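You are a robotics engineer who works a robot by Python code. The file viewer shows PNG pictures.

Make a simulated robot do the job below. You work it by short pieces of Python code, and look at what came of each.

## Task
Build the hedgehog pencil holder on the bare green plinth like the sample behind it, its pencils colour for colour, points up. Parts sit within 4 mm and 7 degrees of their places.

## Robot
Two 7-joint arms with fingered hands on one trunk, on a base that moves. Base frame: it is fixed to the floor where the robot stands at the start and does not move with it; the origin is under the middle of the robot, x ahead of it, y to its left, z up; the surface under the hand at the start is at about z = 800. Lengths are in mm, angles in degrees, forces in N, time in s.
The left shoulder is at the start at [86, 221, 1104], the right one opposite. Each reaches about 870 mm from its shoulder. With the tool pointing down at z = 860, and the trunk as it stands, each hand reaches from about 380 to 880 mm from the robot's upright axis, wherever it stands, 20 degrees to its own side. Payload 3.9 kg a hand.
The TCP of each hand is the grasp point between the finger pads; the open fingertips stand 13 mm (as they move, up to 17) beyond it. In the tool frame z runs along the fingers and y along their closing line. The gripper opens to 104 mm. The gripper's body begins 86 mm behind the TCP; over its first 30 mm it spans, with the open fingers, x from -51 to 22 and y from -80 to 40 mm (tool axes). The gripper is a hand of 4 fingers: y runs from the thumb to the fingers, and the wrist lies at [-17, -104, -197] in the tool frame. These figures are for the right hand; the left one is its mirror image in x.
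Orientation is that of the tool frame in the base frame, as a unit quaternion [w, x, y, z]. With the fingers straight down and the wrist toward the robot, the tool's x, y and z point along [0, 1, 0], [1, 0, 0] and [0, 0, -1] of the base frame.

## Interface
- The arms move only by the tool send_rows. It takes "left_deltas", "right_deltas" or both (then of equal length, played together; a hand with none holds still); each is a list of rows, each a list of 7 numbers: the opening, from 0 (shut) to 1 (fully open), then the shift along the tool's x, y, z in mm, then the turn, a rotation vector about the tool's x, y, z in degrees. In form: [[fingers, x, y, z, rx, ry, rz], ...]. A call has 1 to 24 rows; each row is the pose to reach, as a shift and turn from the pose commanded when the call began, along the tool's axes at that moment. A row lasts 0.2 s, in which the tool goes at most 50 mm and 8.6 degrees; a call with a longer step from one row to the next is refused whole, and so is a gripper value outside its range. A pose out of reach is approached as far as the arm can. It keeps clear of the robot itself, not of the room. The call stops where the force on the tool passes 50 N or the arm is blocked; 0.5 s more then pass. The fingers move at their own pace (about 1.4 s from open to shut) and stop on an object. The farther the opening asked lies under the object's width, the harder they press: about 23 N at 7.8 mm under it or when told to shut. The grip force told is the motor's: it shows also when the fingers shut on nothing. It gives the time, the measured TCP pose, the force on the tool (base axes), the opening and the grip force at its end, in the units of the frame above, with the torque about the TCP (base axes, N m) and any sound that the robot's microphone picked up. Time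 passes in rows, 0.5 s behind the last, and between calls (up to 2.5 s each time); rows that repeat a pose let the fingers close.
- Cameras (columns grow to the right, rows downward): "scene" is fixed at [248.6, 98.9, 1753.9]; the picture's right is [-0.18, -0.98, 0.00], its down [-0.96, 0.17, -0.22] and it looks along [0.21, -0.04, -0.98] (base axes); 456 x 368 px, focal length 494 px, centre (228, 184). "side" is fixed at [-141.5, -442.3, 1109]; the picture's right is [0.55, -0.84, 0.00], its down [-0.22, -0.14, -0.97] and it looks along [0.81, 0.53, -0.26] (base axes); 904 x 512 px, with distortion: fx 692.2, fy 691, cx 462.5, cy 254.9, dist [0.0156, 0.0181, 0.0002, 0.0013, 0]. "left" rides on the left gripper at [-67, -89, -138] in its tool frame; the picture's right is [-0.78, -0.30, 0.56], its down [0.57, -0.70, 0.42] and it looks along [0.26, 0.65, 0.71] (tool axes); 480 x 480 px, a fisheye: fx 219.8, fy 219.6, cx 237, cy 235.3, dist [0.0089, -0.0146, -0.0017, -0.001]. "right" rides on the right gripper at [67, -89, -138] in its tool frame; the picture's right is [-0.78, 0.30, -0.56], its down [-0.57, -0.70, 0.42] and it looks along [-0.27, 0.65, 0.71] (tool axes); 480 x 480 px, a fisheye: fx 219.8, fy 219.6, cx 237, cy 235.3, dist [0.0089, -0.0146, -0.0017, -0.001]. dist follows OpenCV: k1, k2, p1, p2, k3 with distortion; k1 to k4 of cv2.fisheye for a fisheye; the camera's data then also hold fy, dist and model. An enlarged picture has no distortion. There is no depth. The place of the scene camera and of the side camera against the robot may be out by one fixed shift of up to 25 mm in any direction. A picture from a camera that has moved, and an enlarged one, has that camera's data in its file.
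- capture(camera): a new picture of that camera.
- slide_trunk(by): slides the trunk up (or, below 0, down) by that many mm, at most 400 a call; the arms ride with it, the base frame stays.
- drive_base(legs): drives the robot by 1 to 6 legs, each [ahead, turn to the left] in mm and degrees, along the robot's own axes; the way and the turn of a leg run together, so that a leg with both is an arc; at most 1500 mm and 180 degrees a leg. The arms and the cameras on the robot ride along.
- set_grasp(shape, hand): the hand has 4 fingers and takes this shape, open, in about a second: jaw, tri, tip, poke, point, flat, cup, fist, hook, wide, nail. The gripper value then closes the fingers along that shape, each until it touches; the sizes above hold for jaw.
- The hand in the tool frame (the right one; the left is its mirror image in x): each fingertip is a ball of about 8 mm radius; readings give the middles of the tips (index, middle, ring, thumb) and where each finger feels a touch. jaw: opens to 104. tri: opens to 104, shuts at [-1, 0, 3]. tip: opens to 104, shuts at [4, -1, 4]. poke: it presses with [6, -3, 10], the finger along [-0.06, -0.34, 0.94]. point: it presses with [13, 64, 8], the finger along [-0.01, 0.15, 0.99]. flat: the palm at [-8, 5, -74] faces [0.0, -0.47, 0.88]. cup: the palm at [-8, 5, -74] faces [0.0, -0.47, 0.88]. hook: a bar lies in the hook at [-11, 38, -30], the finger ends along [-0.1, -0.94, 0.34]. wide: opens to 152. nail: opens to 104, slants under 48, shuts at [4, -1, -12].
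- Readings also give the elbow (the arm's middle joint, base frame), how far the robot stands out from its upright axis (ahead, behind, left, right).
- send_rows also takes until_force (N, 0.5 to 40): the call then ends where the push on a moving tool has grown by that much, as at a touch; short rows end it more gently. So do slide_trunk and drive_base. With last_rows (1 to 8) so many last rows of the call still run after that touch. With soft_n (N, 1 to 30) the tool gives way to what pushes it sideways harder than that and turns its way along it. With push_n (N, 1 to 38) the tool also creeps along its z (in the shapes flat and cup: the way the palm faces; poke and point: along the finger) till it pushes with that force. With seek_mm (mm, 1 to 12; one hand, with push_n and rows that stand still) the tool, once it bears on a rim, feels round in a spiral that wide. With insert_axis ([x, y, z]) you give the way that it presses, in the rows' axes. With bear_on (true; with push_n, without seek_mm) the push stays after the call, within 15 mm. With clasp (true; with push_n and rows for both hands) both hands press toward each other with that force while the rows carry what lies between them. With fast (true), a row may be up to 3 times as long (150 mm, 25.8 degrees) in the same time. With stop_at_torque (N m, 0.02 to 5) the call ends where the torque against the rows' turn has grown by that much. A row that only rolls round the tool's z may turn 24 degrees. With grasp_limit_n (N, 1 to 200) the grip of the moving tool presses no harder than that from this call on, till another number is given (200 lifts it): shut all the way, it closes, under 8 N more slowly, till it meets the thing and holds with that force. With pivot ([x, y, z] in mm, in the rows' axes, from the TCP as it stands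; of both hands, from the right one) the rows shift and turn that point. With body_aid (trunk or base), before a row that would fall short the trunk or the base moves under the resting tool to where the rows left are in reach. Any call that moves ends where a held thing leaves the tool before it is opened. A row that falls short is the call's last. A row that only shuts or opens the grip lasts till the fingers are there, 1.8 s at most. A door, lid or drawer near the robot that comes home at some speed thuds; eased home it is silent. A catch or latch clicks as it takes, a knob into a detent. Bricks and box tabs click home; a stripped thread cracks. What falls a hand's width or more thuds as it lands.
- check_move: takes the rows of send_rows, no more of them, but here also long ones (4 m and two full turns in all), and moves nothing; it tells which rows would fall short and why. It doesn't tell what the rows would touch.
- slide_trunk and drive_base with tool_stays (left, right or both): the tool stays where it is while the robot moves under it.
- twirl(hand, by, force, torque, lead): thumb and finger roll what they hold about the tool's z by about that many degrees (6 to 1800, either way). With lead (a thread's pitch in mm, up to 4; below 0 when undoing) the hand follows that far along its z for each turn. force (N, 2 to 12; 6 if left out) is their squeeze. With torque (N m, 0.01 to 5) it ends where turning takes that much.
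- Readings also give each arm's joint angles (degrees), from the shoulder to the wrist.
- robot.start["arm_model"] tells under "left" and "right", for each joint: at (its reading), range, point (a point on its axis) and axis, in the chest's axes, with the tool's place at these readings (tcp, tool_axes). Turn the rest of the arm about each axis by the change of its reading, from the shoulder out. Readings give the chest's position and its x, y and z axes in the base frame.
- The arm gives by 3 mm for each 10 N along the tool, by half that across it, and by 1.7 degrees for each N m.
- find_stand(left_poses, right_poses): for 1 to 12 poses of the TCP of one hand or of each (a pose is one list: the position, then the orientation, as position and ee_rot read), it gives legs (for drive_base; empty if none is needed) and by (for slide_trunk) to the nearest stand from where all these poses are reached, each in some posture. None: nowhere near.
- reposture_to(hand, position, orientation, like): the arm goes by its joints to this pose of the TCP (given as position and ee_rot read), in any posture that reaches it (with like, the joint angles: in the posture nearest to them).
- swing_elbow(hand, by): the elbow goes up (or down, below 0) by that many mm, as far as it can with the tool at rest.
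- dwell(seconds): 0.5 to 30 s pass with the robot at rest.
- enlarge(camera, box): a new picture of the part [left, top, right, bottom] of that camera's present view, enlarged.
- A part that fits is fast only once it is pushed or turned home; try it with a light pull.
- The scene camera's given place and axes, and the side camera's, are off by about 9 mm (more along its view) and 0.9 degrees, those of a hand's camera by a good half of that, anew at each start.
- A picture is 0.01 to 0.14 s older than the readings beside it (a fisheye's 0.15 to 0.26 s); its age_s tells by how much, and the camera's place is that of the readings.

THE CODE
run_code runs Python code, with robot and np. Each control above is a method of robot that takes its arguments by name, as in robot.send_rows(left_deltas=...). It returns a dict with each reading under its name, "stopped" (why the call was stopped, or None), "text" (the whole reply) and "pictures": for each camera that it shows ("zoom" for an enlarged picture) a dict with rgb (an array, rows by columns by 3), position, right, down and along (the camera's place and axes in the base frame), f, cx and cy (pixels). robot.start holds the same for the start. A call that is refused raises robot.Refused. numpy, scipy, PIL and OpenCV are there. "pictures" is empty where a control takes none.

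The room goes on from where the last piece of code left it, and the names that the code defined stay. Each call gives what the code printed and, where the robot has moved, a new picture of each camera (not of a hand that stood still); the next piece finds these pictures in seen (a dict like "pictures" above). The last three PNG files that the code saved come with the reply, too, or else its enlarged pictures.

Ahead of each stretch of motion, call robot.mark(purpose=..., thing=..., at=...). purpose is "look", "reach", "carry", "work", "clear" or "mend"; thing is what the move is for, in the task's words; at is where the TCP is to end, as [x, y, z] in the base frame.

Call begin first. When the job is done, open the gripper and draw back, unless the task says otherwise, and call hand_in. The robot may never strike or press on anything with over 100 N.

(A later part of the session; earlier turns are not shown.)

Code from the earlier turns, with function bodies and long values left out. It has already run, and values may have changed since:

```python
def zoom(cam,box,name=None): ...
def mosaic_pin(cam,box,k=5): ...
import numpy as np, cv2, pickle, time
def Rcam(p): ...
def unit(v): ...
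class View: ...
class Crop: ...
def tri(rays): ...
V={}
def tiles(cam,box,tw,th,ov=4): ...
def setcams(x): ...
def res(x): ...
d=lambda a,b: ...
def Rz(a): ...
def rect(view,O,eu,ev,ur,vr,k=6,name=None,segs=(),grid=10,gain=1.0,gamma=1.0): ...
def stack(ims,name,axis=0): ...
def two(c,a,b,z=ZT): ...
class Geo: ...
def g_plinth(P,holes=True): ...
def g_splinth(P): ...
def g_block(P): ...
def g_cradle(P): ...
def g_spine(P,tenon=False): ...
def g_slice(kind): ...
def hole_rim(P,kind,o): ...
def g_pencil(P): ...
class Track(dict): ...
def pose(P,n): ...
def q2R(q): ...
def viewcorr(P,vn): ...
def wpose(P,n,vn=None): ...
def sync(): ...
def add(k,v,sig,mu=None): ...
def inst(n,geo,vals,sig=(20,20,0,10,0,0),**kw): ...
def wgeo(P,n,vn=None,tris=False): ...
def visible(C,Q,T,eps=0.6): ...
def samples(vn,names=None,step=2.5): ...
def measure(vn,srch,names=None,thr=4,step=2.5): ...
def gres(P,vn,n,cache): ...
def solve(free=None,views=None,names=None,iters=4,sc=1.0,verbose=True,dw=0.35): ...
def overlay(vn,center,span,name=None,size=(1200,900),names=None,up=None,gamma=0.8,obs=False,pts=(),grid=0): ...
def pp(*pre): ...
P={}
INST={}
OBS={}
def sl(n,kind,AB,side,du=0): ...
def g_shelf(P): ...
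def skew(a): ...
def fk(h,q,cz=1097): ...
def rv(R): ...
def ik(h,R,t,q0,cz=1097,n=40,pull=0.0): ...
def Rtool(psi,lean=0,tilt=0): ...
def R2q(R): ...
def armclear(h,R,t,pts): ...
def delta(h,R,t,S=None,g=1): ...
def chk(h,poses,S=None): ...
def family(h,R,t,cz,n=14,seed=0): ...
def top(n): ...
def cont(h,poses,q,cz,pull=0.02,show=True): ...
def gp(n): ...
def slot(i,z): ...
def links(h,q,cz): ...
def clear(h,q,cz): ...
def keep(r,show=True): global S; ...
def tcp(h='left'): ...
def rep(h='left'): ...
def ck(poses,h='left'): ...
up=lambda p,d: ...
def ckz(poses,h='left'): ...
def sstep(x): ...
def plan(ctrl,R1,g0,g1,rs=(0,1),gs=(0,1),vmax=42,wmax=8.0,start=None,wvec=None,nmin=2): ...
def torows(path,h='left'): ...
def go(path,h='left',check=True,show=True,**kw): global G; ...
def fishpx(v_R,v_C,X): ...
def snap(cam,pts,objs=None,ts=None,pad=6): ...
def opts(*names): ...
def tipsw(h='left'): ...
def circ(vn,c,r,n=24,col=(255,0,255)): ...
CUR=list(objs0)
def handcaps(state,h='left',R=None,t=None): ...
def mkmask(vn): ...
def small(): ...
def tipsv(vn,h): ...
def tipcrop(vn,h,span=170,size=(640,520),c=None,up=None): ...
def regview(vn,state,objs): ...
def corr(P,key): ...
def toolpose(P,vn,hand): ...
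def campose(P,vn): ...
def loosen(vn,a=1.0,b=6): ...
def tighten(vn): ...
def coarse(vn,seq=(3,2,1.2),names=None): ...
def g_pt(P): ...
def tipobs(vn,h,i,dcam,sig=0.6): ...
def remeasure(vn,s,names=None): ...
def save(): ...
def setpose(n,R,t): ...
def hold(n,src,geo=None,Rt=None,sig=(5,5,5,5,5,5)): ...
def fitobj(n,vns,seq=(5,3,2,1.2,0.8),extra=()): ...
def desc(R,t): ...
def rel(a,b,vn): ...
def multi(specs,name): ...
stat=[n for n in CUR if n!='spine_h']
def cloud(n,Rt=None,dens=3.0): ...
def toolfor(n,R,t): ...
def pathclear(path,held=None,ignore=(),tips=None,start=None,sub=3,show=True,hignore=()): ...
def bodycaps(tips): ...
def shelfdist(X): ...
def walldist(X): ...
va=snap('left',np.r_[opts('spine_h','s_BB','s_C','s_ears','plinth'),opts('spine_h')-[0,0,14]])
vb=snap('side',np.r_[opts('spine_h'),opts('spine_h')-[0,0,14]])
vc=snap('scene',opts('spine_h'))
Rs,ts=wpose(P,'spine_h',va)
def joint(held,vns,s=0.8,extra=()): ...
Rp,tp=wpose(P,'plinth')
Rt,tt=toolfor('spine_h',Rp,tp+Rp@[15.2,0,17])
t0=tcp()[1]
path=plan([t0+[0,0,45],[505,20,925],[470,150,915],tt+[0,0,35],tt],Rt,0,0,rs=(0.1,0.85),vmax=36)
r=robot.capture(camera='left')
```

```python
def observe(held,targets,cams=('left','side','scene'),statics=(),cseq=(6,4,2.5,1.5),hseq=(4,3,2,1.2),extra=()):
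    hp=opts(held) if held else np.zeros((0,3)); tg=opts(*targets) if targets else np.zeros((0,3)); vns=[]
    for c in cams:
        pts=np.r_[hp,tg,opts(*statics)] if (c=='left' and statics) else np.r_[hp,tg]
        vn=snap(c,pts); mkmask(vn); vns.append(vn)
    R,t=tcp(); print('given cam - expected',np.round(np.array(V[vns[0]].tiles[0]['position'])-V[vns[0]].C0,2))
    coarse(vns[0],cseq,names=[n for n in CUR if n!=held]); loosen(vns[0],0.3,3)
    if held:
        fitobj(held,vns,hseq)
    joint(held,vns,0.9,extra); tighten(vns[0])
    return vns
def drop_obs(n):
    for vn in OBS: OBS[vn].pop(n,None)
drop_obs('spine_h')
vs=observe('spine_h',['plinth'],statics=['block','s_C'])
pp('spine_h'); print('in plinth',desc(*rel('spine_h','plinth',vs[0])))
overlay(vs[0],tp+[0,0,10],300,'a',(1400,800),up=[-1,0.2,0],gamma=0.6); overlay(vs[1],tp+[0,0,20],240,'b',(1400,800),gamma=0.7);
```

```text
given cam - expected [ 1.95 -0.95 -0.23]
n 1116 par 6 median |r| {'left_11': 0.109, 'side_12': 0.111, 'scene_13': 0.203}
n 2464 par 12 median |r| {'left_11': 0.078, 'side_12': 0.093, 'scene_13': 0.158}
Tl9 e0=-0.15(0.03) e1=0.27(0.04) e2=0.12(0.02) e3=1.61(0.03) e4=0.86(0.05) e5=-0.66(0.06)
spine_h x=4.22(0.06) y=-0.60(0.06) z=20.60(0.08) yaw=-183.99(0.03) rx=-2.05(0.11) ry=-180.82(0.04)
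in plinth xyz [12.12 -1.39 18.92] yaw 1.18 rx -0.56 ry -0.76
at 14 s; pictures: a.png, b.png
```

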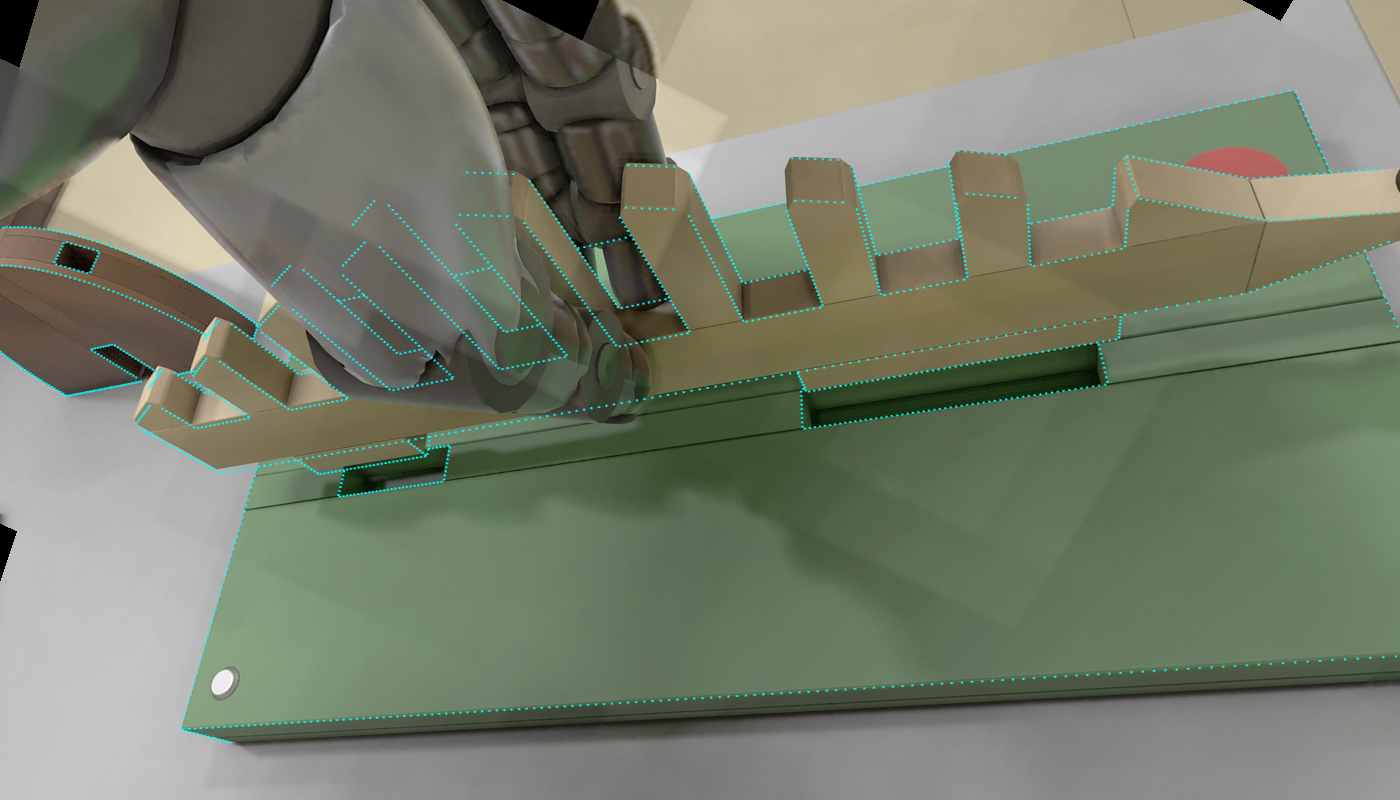

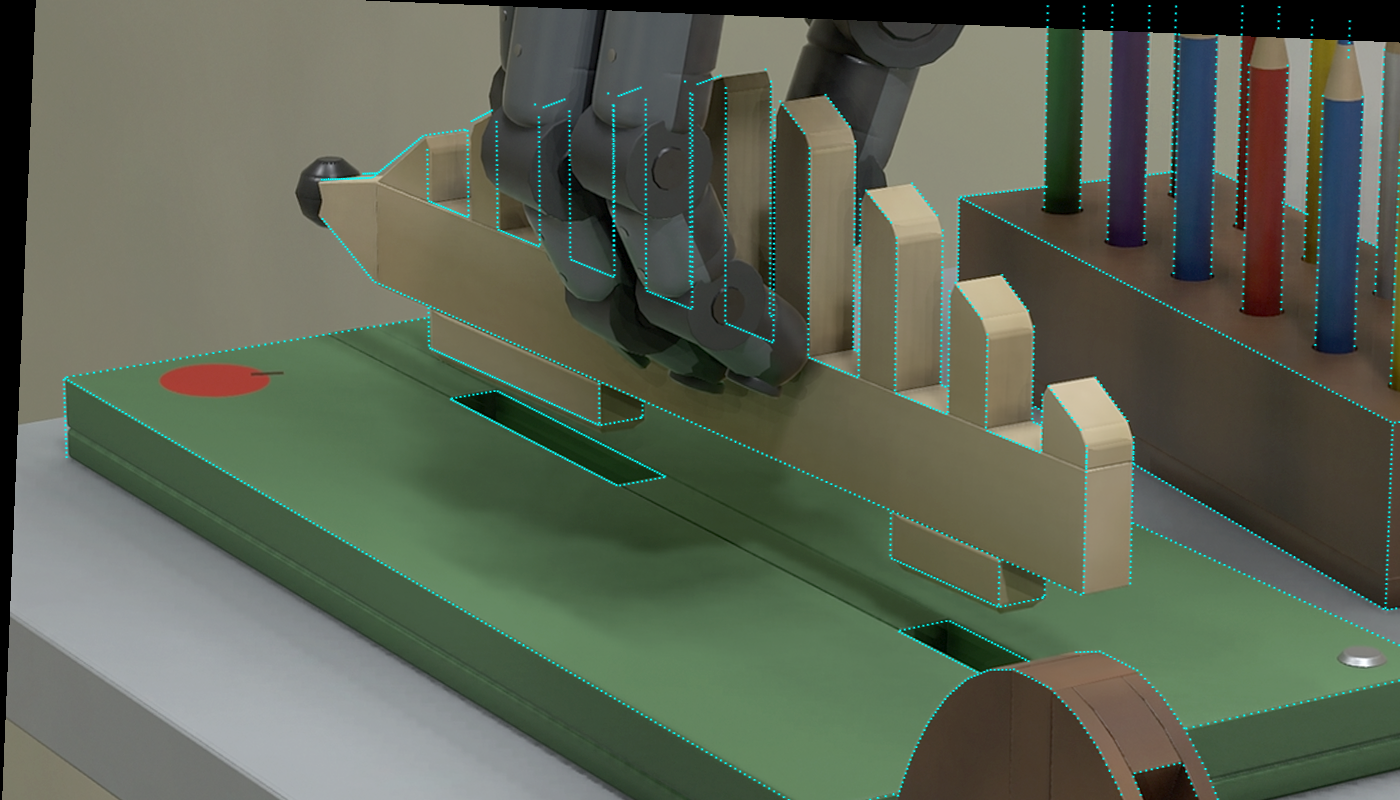

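```python
lib11=r'''
def corrected(vn,Rd,td):
    """desired true tool pose -> the same in reading coordinates"""
    Rt,tt=toolpose(P,vn,'left'); R0,t0=V[vn].tool['left']
    return R0@Rt.T@Rd, t0+R0@Rt.T@(td-tt)
def onplinth(x,y,z,R=np.eye(3)):
    Rp,tp=wpose(P,'plinth'); return Rp@R,tp+Rp@np.array([x,y,z],float)
'''
open('lib11.py','w').write(lib11); exec(lib11)
Rt,tt=corrected(vs[0],*toolfor('spine_h',*onplinth(15.2,0,14.5)))
path=plan([tt],Rt,0,0); print(torows(path))
r=go(path)
drop_obs('spine_h')
vs=observe('spine_h',['plinth'],statics=['block'],cseq=(4,2.5,1.5),hseq=(3,2,1.2))
pp('spine_h'); print('in plinth',desc(*rel('spine_h','plinth',vs[0])))
overlay(vs[0],tp+[0,0,10],300,'a',(1400,800),up=[-1,0.2,0],gamma=0.6); overlay(vs[1],tp+[0,0,20],240,'b',(1400,800),gamma=0.7);
```

```text
[[0.0, 1.808, -0.897, 2.356, 0.289, -0.477, 0.646], [0.0, 3.295, -1.635, 4.294, 0.515, -0.85, 1.151]]
t 14.9 stop None pos [461.6 191.1 851. ] psi 163.50 z-axis [-0.03, 0.023, -0.999] F [0.6, 0.7, -1.0] T [-0.03, 0.02, -0.03] open 3.8 grip 16.3
   tips [[-8.7, 10.1, 3.3], [11.0, 8.5, 4.3], [29.8, 8.8, -1.6], [0.2, -10.3, 2.9]] q [65.9, 47.3, -82.9, 91.9, 103.0, -100.4, -138.9] elbow [332.6, 364.4, 1191.2] chest [-0.0, -1.3, 1242.3] {'left_touch': [[-8.6, 5.0, 4.0], [10.8, 3.2, 3.3], [30.0, 1.9, -1.5], [0.4, -5.0, 2.5]]}
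   rows 2 miss [ 0.28 -1.14 -1.54] [-0.08  0.15  0.19]
given cam - expected [ 1.91 -1.76  1.04]
n 1027 par 6 median |r| {'left_14': 0.178, 'side_15': 0.193, 'scene_16': 0.436}
n 2795 par 12 median |r| {'left_14': 0.111, 'side_15': 0.097, 'scene_16': 0.229}
Tl11 e0=-0.10(0.02) e1=0.17(0.03) e2=0.46(0.01) e3=2.04(0.03) e4=1.92(0.05) e5=1.23(0.06)
spine_h x=4.25(0.06) y=-0.16(0.07) z=21.48(0.08) yaw=-184.01(0.04) rx=-1.42(0.14) ry=-180.63(0.04)
in plinth xyz [15.12  0.27 13.98] yaw 0.55 rx -0.66 ry 0.14
at 15 s; pictures: scene, left, side, a.png, b.png
```

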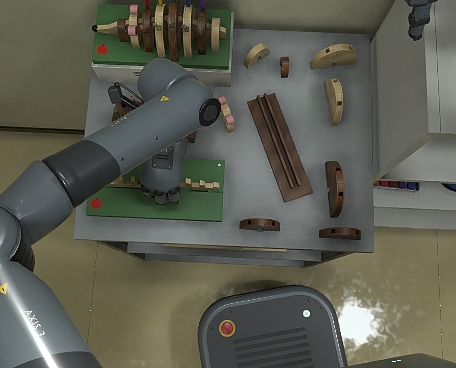

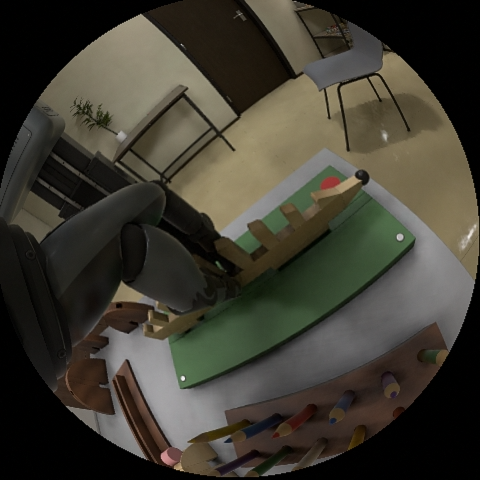

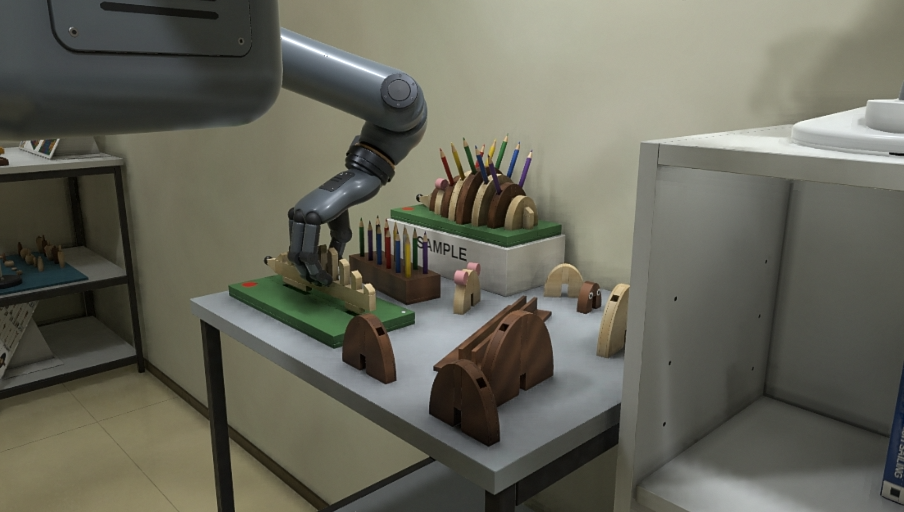

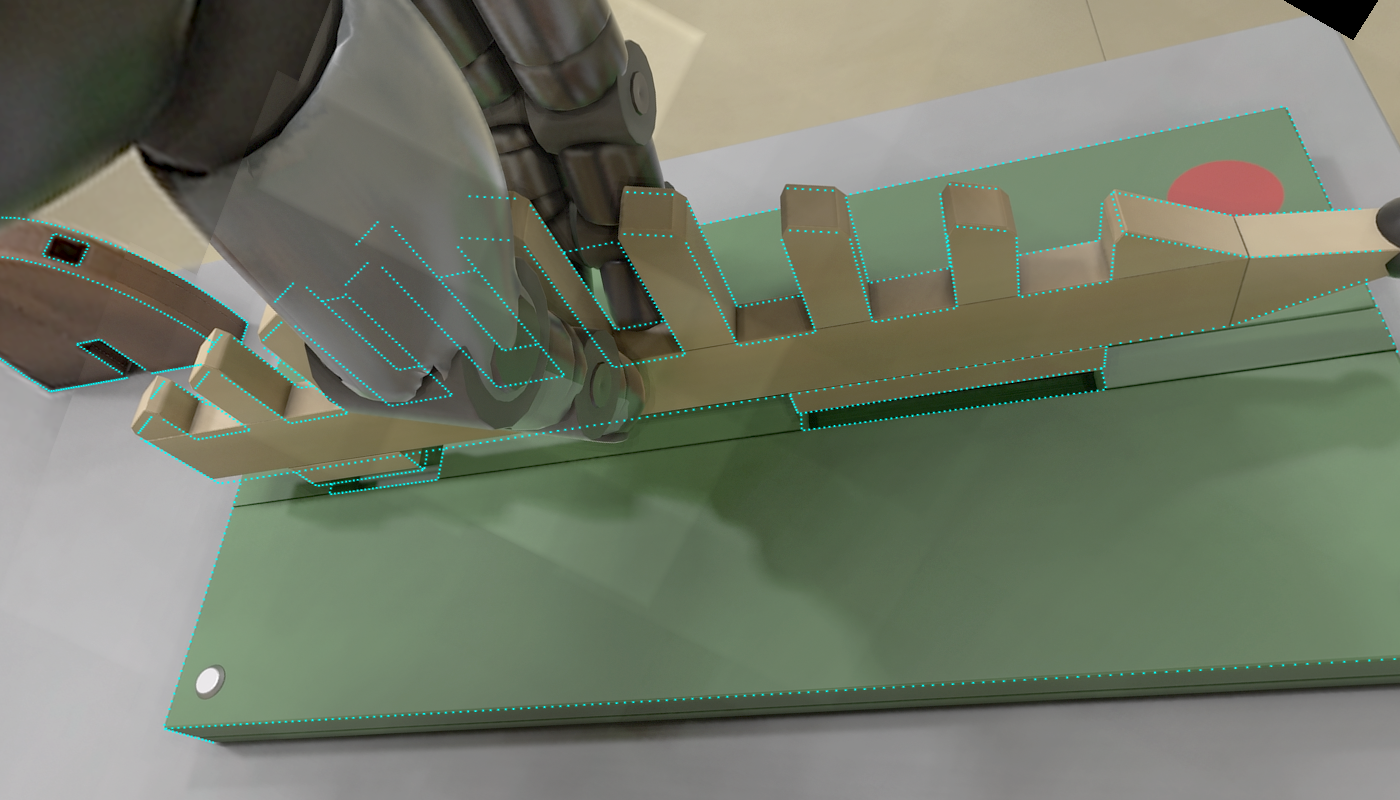

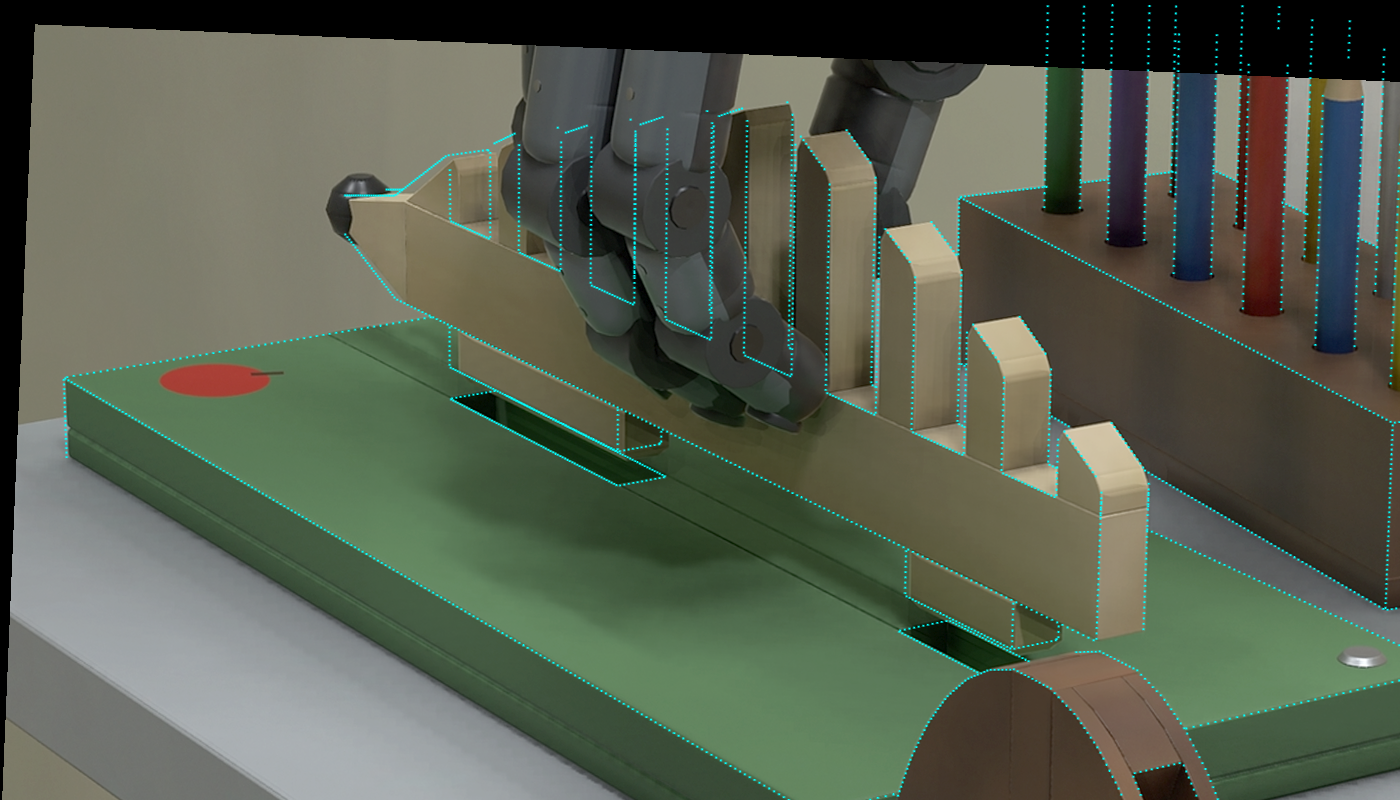

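```python
old=vs
print([tuple(t['position']) for t in V[old[0]].tiles][:3],[t['age_s'] for t in V[old[0]].tiles][:6])
drop_obs('spine_h')
vs=observe('spine_h',['plinth'],statics=['block'],cseq=(3,2,1.5),hseq=(2,1.2))
pp('spine_h'); print('in plinth',desc(*rel('spine_h','plinth',vs[0])))
for a_,b_ in zip(old,vs): print(a_,np.mean([np.abs(x['rgb'].astype(float)-y['rgb']).mean() for x,y in zip(V[a_].tiles,V[b_].tiles)]))
for vn in vs:
    sv=dict(P); fitobj('spine_h',[vn],(1.5,1,0.8)); print(vn,desc(*rel('spine_h','plinth',vs[0]))); P.update(sv)
overlay(vs[0],tp+[0,0,10],300,'a',(1400,800),up=[-1,0.2,0],gamma=0.6); overlay(vs[1],tp+[0,0,20],240,'b',(1400,800),gamma=0.7);overlay(vs[2],tp+[0,0,20],300,'c',(1400,600),gamma=0.7,up=[1,-.2,0]);
```

```text
[(np.float64(570.8), np.float64(225.9), np.float64(988.0)), (np.float64(570.8), np.float64(225.9), np.float64(988.0)), (np.float64(570.8), np.float64(225.9), np.float64(988.0))] [0.231, 0.231, 0.231, 0.231, 0.231, 0.231]
given cam - expected [ 1.91 -1.76  1.04]
n 1033 par 6 median |r| {'left_17': 0.18, 'side_18': 0.195, 'scene_19': 0.435}
n 2791 par 12 median |r| {'left_17': 0.111, 'side_18': 0.097, 'scene_19': 0.228}
Tl11 e0=-0.11(0.02) e1=0.16(0.03) e2=0.46(0.01) e3=2.04(0.03) e4=1.92(0.05) e5=1.23(0.06)
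spine_h x=4.26(0.06) y=-0.15(0.07) z=21.48(0.08) yaw=-184.01(0.04) rx=-1.40(0.14) ry=-180.64(0.04)
in plinth xyz [15.13  0.26 13.98] yaw 0.56 rx -0.68 ry 0.14
left_14 4.5997376232078855
side_15 2.8359392520140076
scene_16 0.799803280468684
n 415 par 6 median |r| {'left_17': 0.06}
left_17 xyz [15.19  0.57 15.31] yaw 0.24 rx 0.02 ry -0.10
n 507 par 6 median |r| {'side_18': 0.068}
side_18 xyz [14.48  1.77 13.2 ] yaw 0.11 rx -0.18 ry -0.15
n 116 par 6 median |r| {'scene_19': 0.038}
scene_19 xyz [15.92  0.28 14.72] yaw 0.10 rx -0.29 ry -0.30
at 15 s; pictures: a.png, b.png, c.png
```

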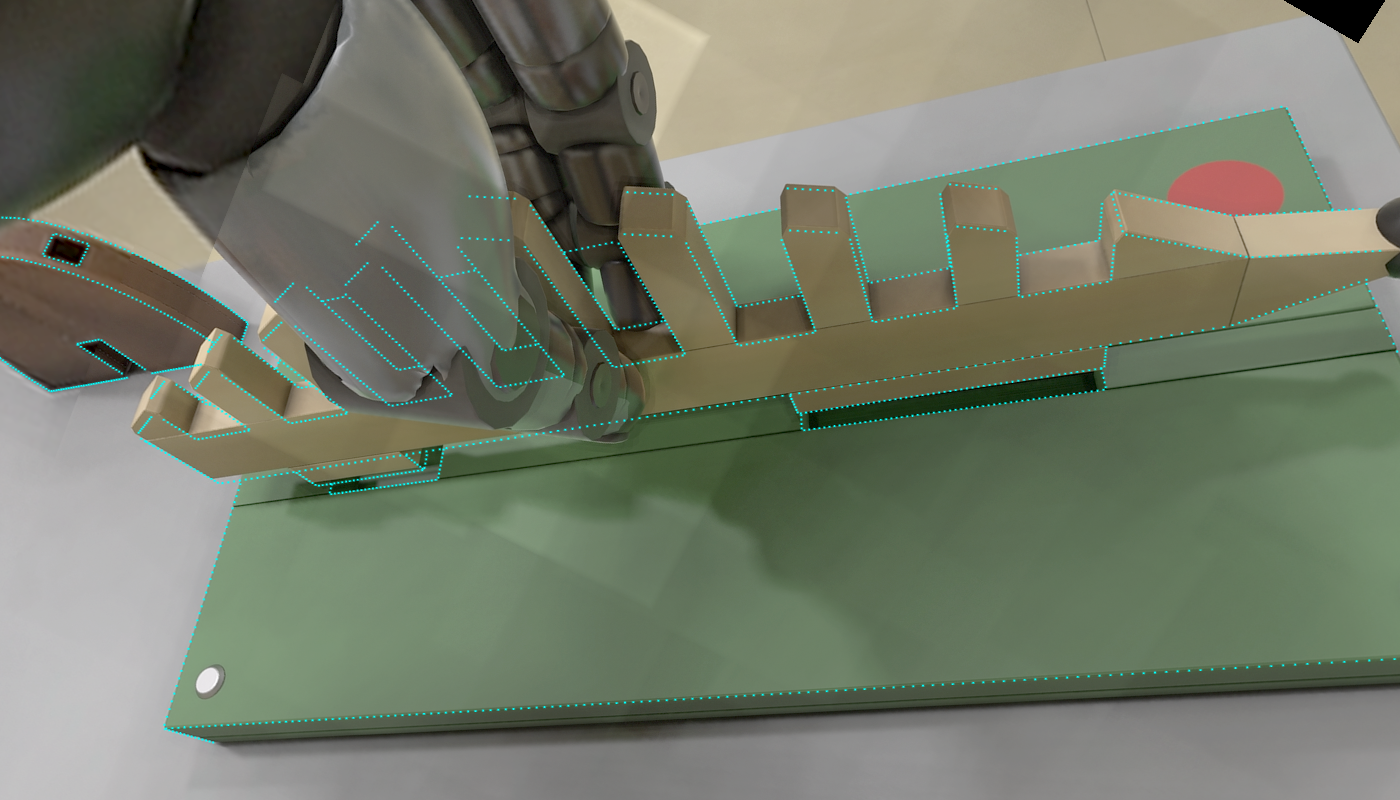

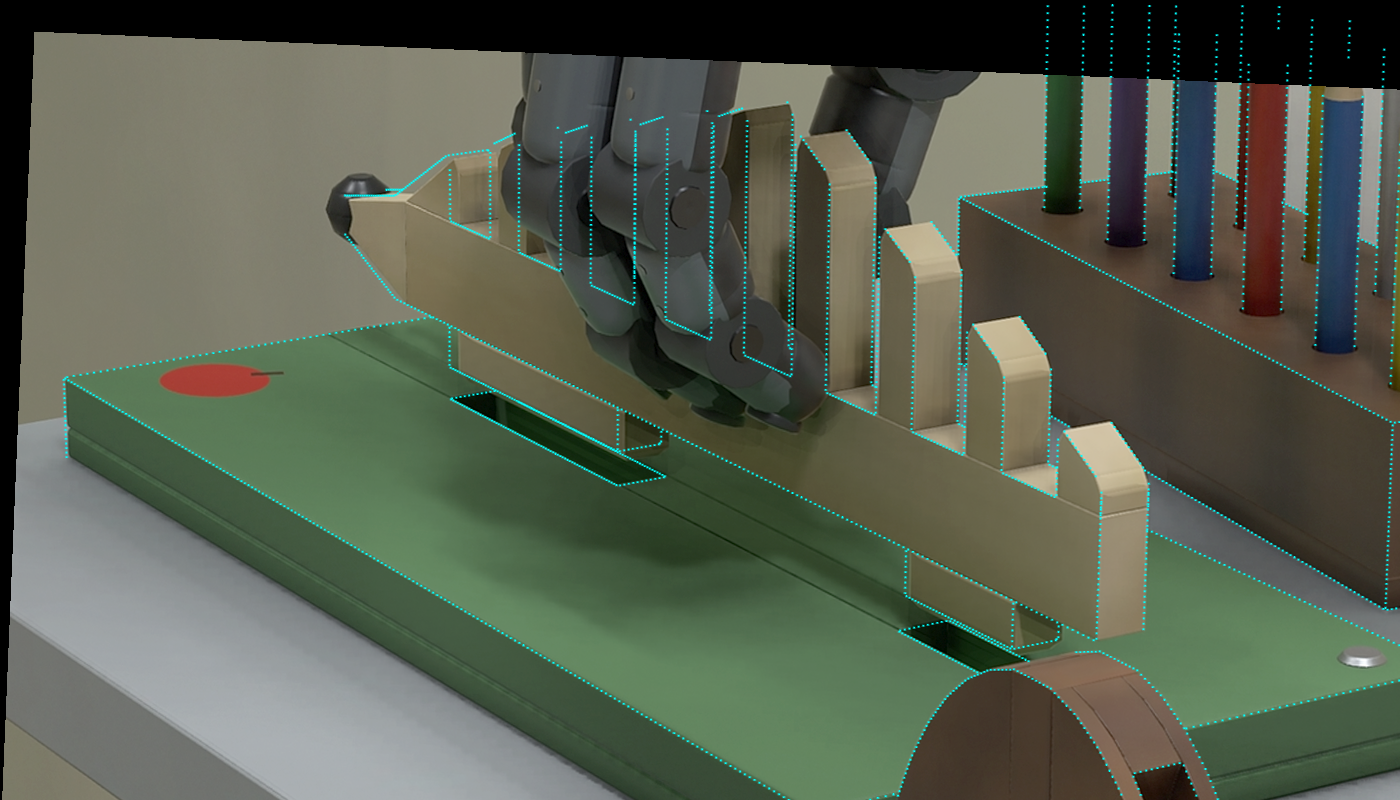

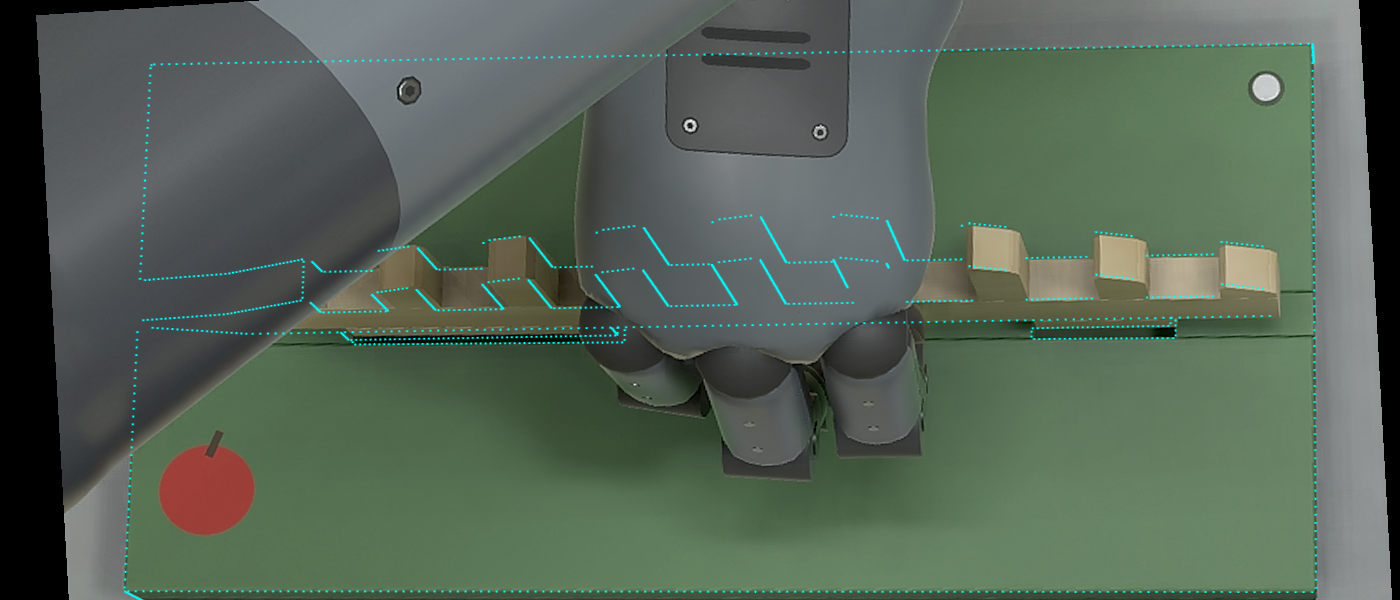

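```python
fitobj('spine_h',vs[1:],(1.5,1,0.8)); print(desc(*rel('spine_h','plinth',vs[0]))); pp('spine_h')
overlay(vs[1],tp+[0,0,20],240,'b',(1400,800),gamma=0.7);overlay(vs[2],tp+[0,0,20],300,'c',(1400,600),gamma=0.7,up=[1,-.2,0]);
```

```text
n 623 par 6 median |r| {'side_18': 0.062, 'scene_19': 0.046}
xyz [16.32  0.64 13.85] yaw 0.01 rx -0.17 ry -0.19
spine_h x=5.43(0.15) y=-0.60(0.10) z=21.58(0.07) yaw=-183.47(0.05) rx=-1.91(0.10) ry=-180.95(0.04)
at 15 s; pictures: b.png, c.png
```

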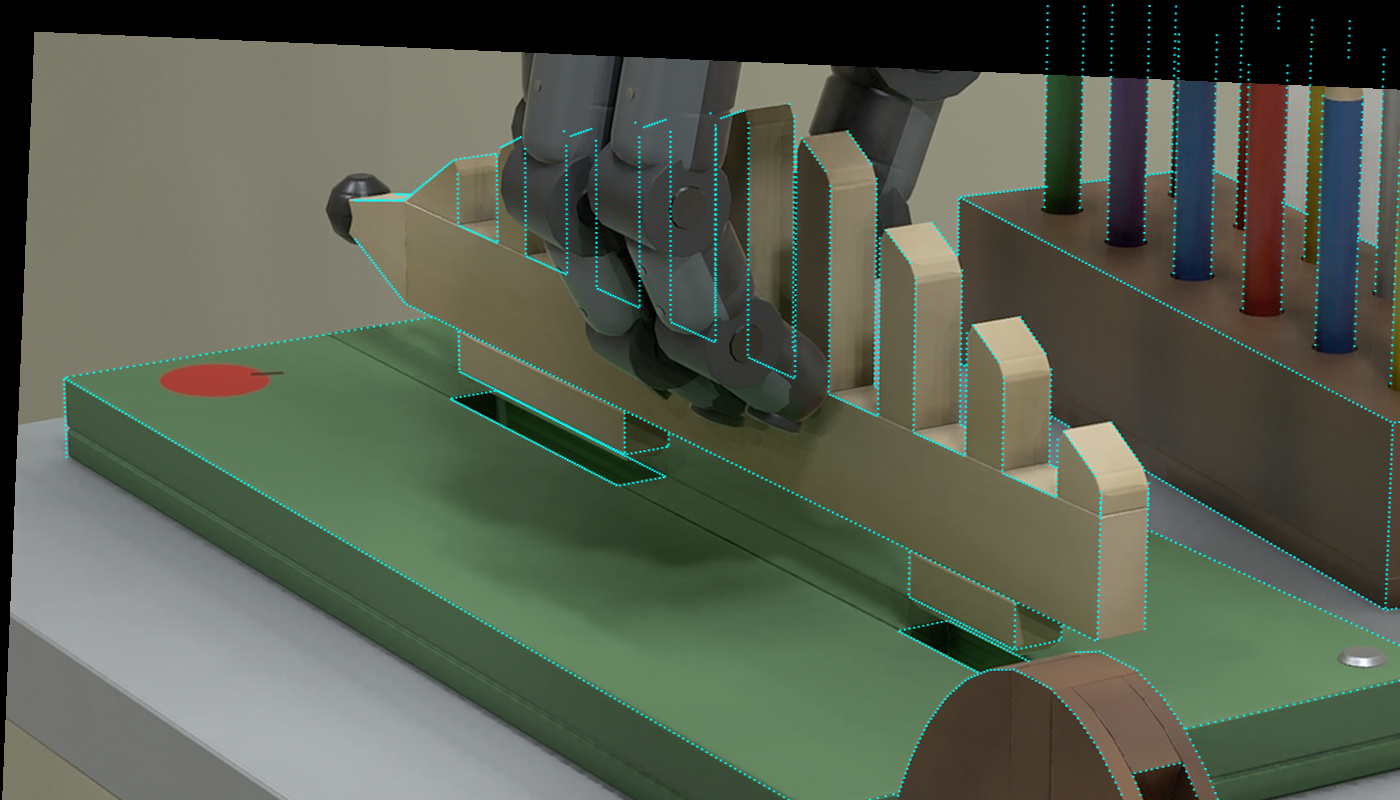

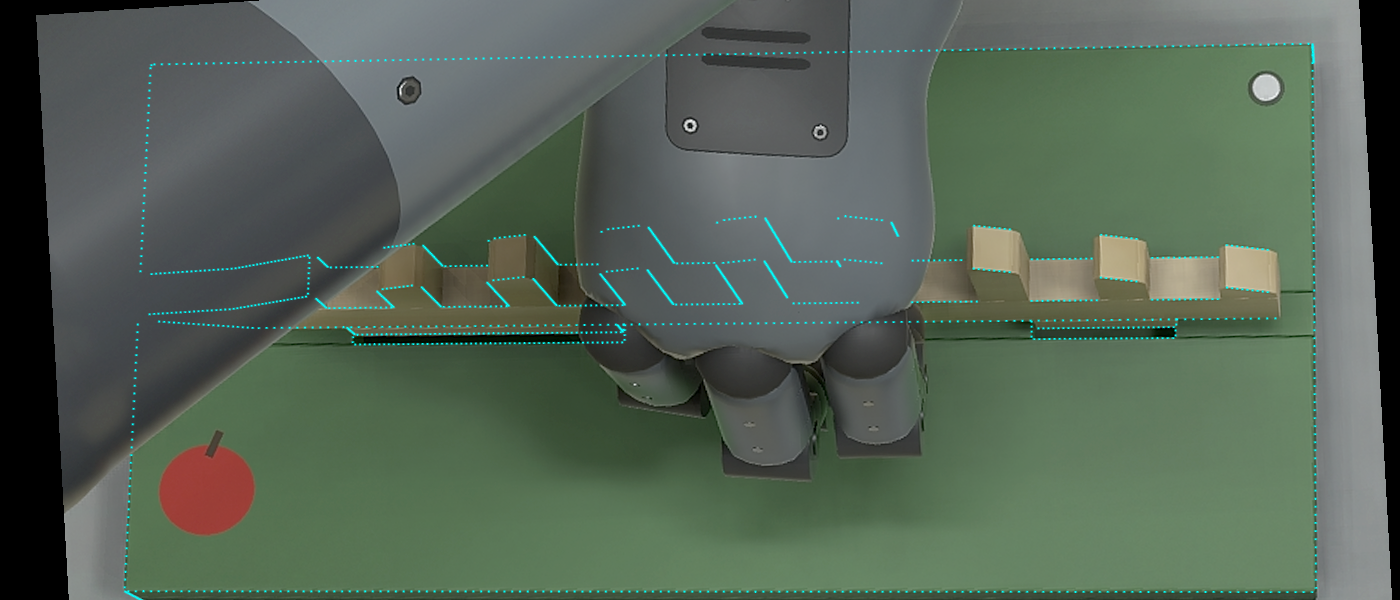

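```python
Rt,tt=corrected(vs[0],*toolfor('spine_h',*onplinth(15.1,0,11.8)))
path=plan([tt],Rt,0,0); path+=[path[-1]]*2
r=go(path,check=False)
drop_obs('spine_h')
vs=observe('spine_h',['plinth'],statics=['block'],cseq=(3,2,1.5),hseq=(3,2,1.2))
pp('spine_h'); print('in plinth',desc(*rel('spine_h','plinth',vs[0])))
overlay(vs[0],tp+[0,0,10],300,'a',(1400,800),up=[-1,0.2,0],gamma=0.6);
```

```text
t 15.8 stop None pos [461.8 192.3 849.2] psi 163.43 z-axis [-0.024, 0.022, -0.999] F [-0.5, 0.1, -0.1] T [0.0, -0.02, 0.01] open 3.8 grip 15.8
   tips [[-8.7, 10.1, 3.3], [11.0, 8.5, 4.3], [29.8, 8.8, -1.6], [0.2, -10.3, 2.9]] q [65.6, 47.5, -83.1, 92.2, 102.4, -100.0, -138.8] elbow [330.1, 364.5, 1188.4] chest [0.1, -1.1, 1242.3] {'left_mean force': [0.46, 0.0, -0.54], 'left_touch': [[-7.8, 4.9, 3.7], [11.9, 2.6, 3.0], [30.4, 2.1, -1.3], [0.2, -6.0, 2.8]], 'right_mean force': [0.06, 0.07, 0.04]}
   rows 4 miss [ 0.62 -0.08  0.23] [-0.2  -0.11 -0.06]
given cam - expected [ 0.63 -1.94 -0.53]
n 1052 par 6 median |r| {'left_20': 0.095, 'side_21': 0.093, 'scene_22': 0.06}
n 2359 par 12 median |r| {'left_20': 0.07, 'side_21': 0.075, 'scene_22': 0.108}
Tl13 e0=0.29(0.03) e1=-0.00(0.04) e2=-0.01(0.02) e3=0.62(0.03) e4=1.71(0.05) e5=-1.56(0.06)
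spine_h x=4.36(0.06) y=-0.63(0.06) z=19.80(0.07) yaw=-183.92(0.03) rx=-1.90(0.11) ry=-181.13(0.05)
in plinth xyz [14.42 -0.51 11.02] yaw -0.09 rx 0.22 ry 0.08
at 16 s; pictures: scene, left, side, a.png
```

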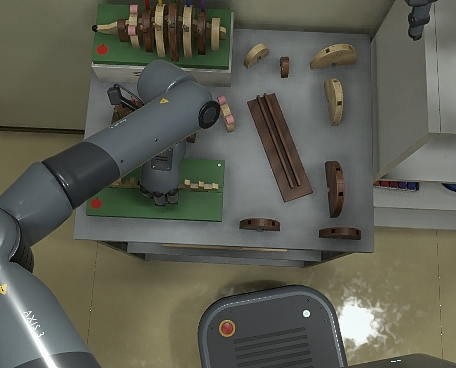

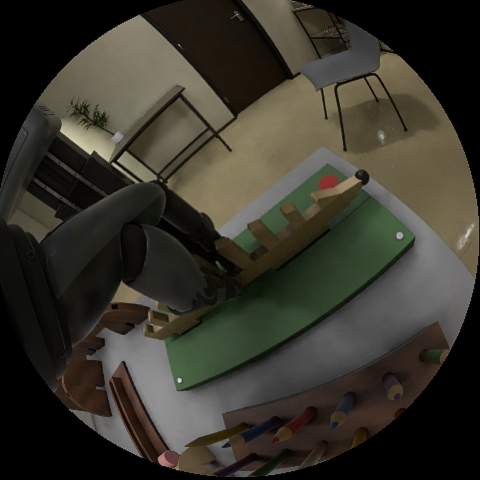

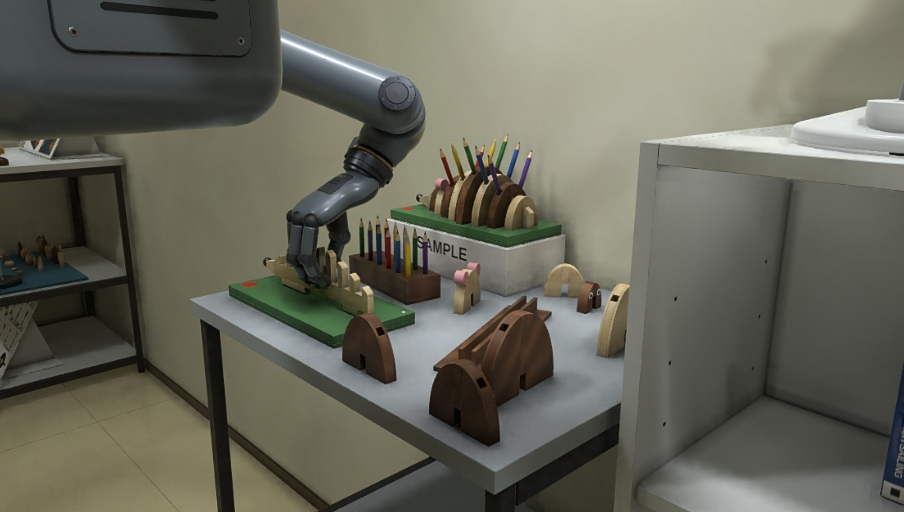

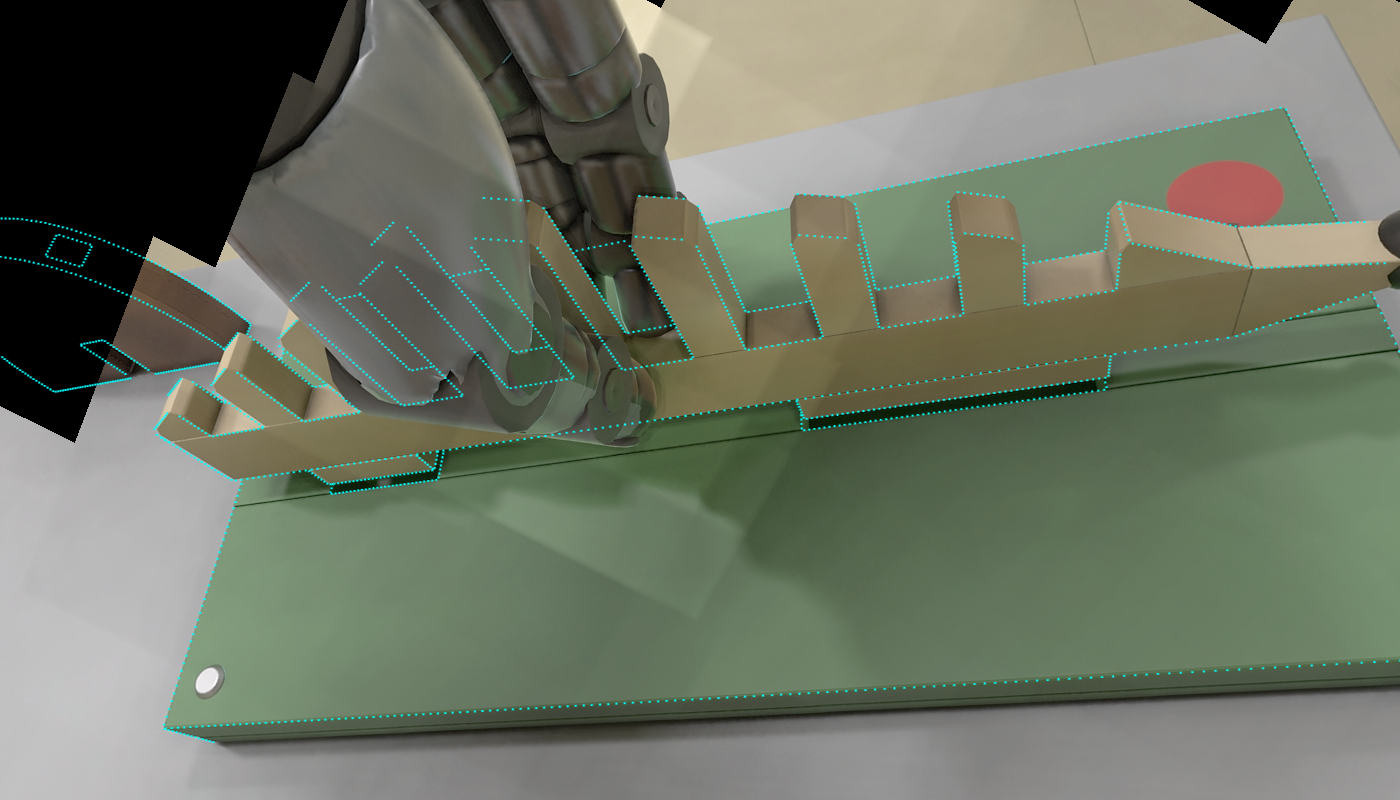

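```python
def rowsfor(held,vn,poses,g=0):
    return [corrected(vn,*toolfor(held,R,t))+(g,) for R,t in poses]
path=rowsfor('spine_h',vs[0],[onplinth(15.1,0,z) for z in(10.7,10,8.5,6.5,4.5,2.5,0.5,-1.5,-3.5)])
r=go(path,check=False,until_force=8); print(r['text'][:300])
```

```text
t 18.4 stop stopped in row 9 (left hand): the force on the tool changed by as much as was asked; the commanded pose now lies on the row's line, as far along as the tool got pos [460.9 190.9 837.4] psi 163.44 z-axis [-0.023, 0.028, -0.999] F [-0.5, 1.8, 0.5] T [0.01, 0.01, 0.02] open 3.8 grip 16.0
   tips [[-8.7, 10.1, 3.3], [11.0, 8.5, 4.3], [29.8, 8.8, -1.6], [0.2, -10.3, 2.9]] q [64.8, 46.1, -83.4, 90.6, 101.4, -99.5, -139.3] elbow [331.4, 360.6, 1181.4] chest [0.6, 0.7, 1242.4] {'left_touch': [[-7.8, 5.0, 3.6], [11.2, 4.0, 3.3], [30.0, 1.0, -0.5], [0.2, -5.0, 3.0]]}
   rows 9 miss [-1.32 -0.56  2.72] [ 0.35 -0.28 -0.09]
t: 18.4
left_position: [460.9, 190.9, 837.4]
left_ee_rot: [-0.001, -0.598, 0.802, 0.018]
left_wrist_force: [-0.5, 1.8, 0.5]
left_wrist_torque: [0.01, 0.01, 0.02]
left_opening: 3.8
left_gripper_force: 16.0
left_shape: jaw
left_fingertips: [[-8.7, 10.1, 3.3], [11.0, 8.5, 4.3], [29.8, 8.8, -1.6], [0.2,
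at 18 s; pictures: scene, left, side
```

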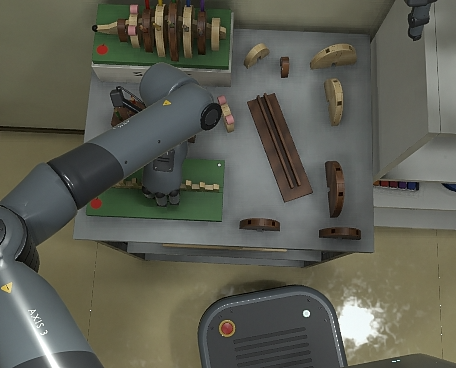

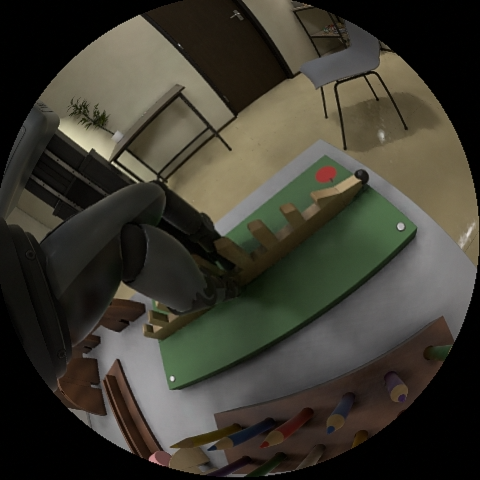

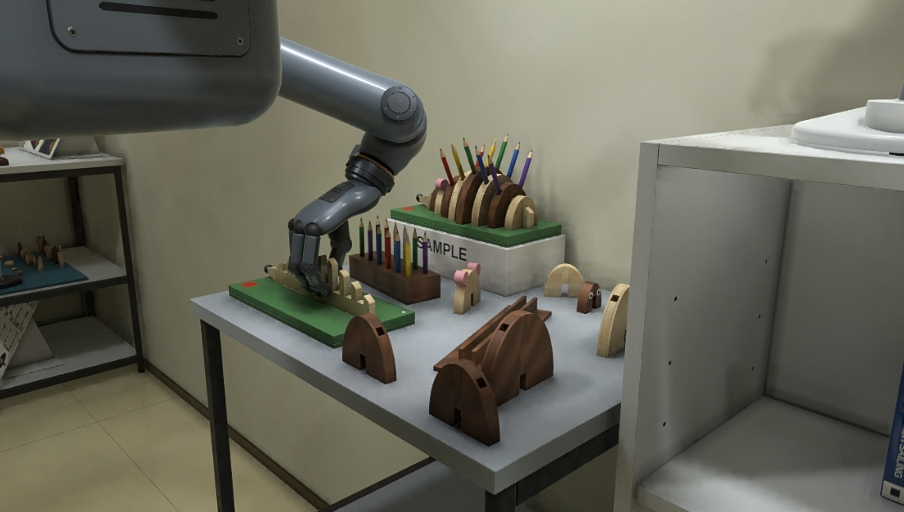

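```python
INST['spine_h']['geo']=g_spine
Rh,th=pose(P,'spine_h')
drop_obs('spine_h')
vs=observe('spine_h',['plinth'],statics=['block'],cseq=(4,2.5,1.5),hseq=(3,2,1.2))
pp('spine_h'); print('in plinth',desc(*rel('spine_h','plinth',vs[0])))
print([k for k in S if 'sound' in k], [l for l in S['text'].split('\n') if 'sound' in l or 'click' in l])
V[vs[1]].crop(tp+[0,0,15],230,(1400,800)).show('b',gamma=0.7,grid=0)
```

```text
given cam - expected [ 3.23 -0.27  0.68]
n 888 par 6 median |r| {'left_23': 0.058, 'side_24': 0.063, 'scene_25': 0.104}
n 2446 par 12 median |r| {'left_23': 0.088, 'side_24': 0.062, 'scene_25': 0.133}
Tl15 e0=-0.09(0.02) e1=0.11(0.03) e2=0.02(0.01) e3=2.51(0.03) e4=1.51(0.05) e5=-0.56(0.06)
spine_h x=4.48(0.06) y=-0.07(0.07) z=19.70(0.08) yaw=-183.92(0.03) rx=-1.50(0.13) ry=-181.15(0.04)
in plinth xyz [15.88  0.23  0.35] yaw -0.05 rx -0.23 ry -0.00
[] []
at 18 s; pictures: b.png
```

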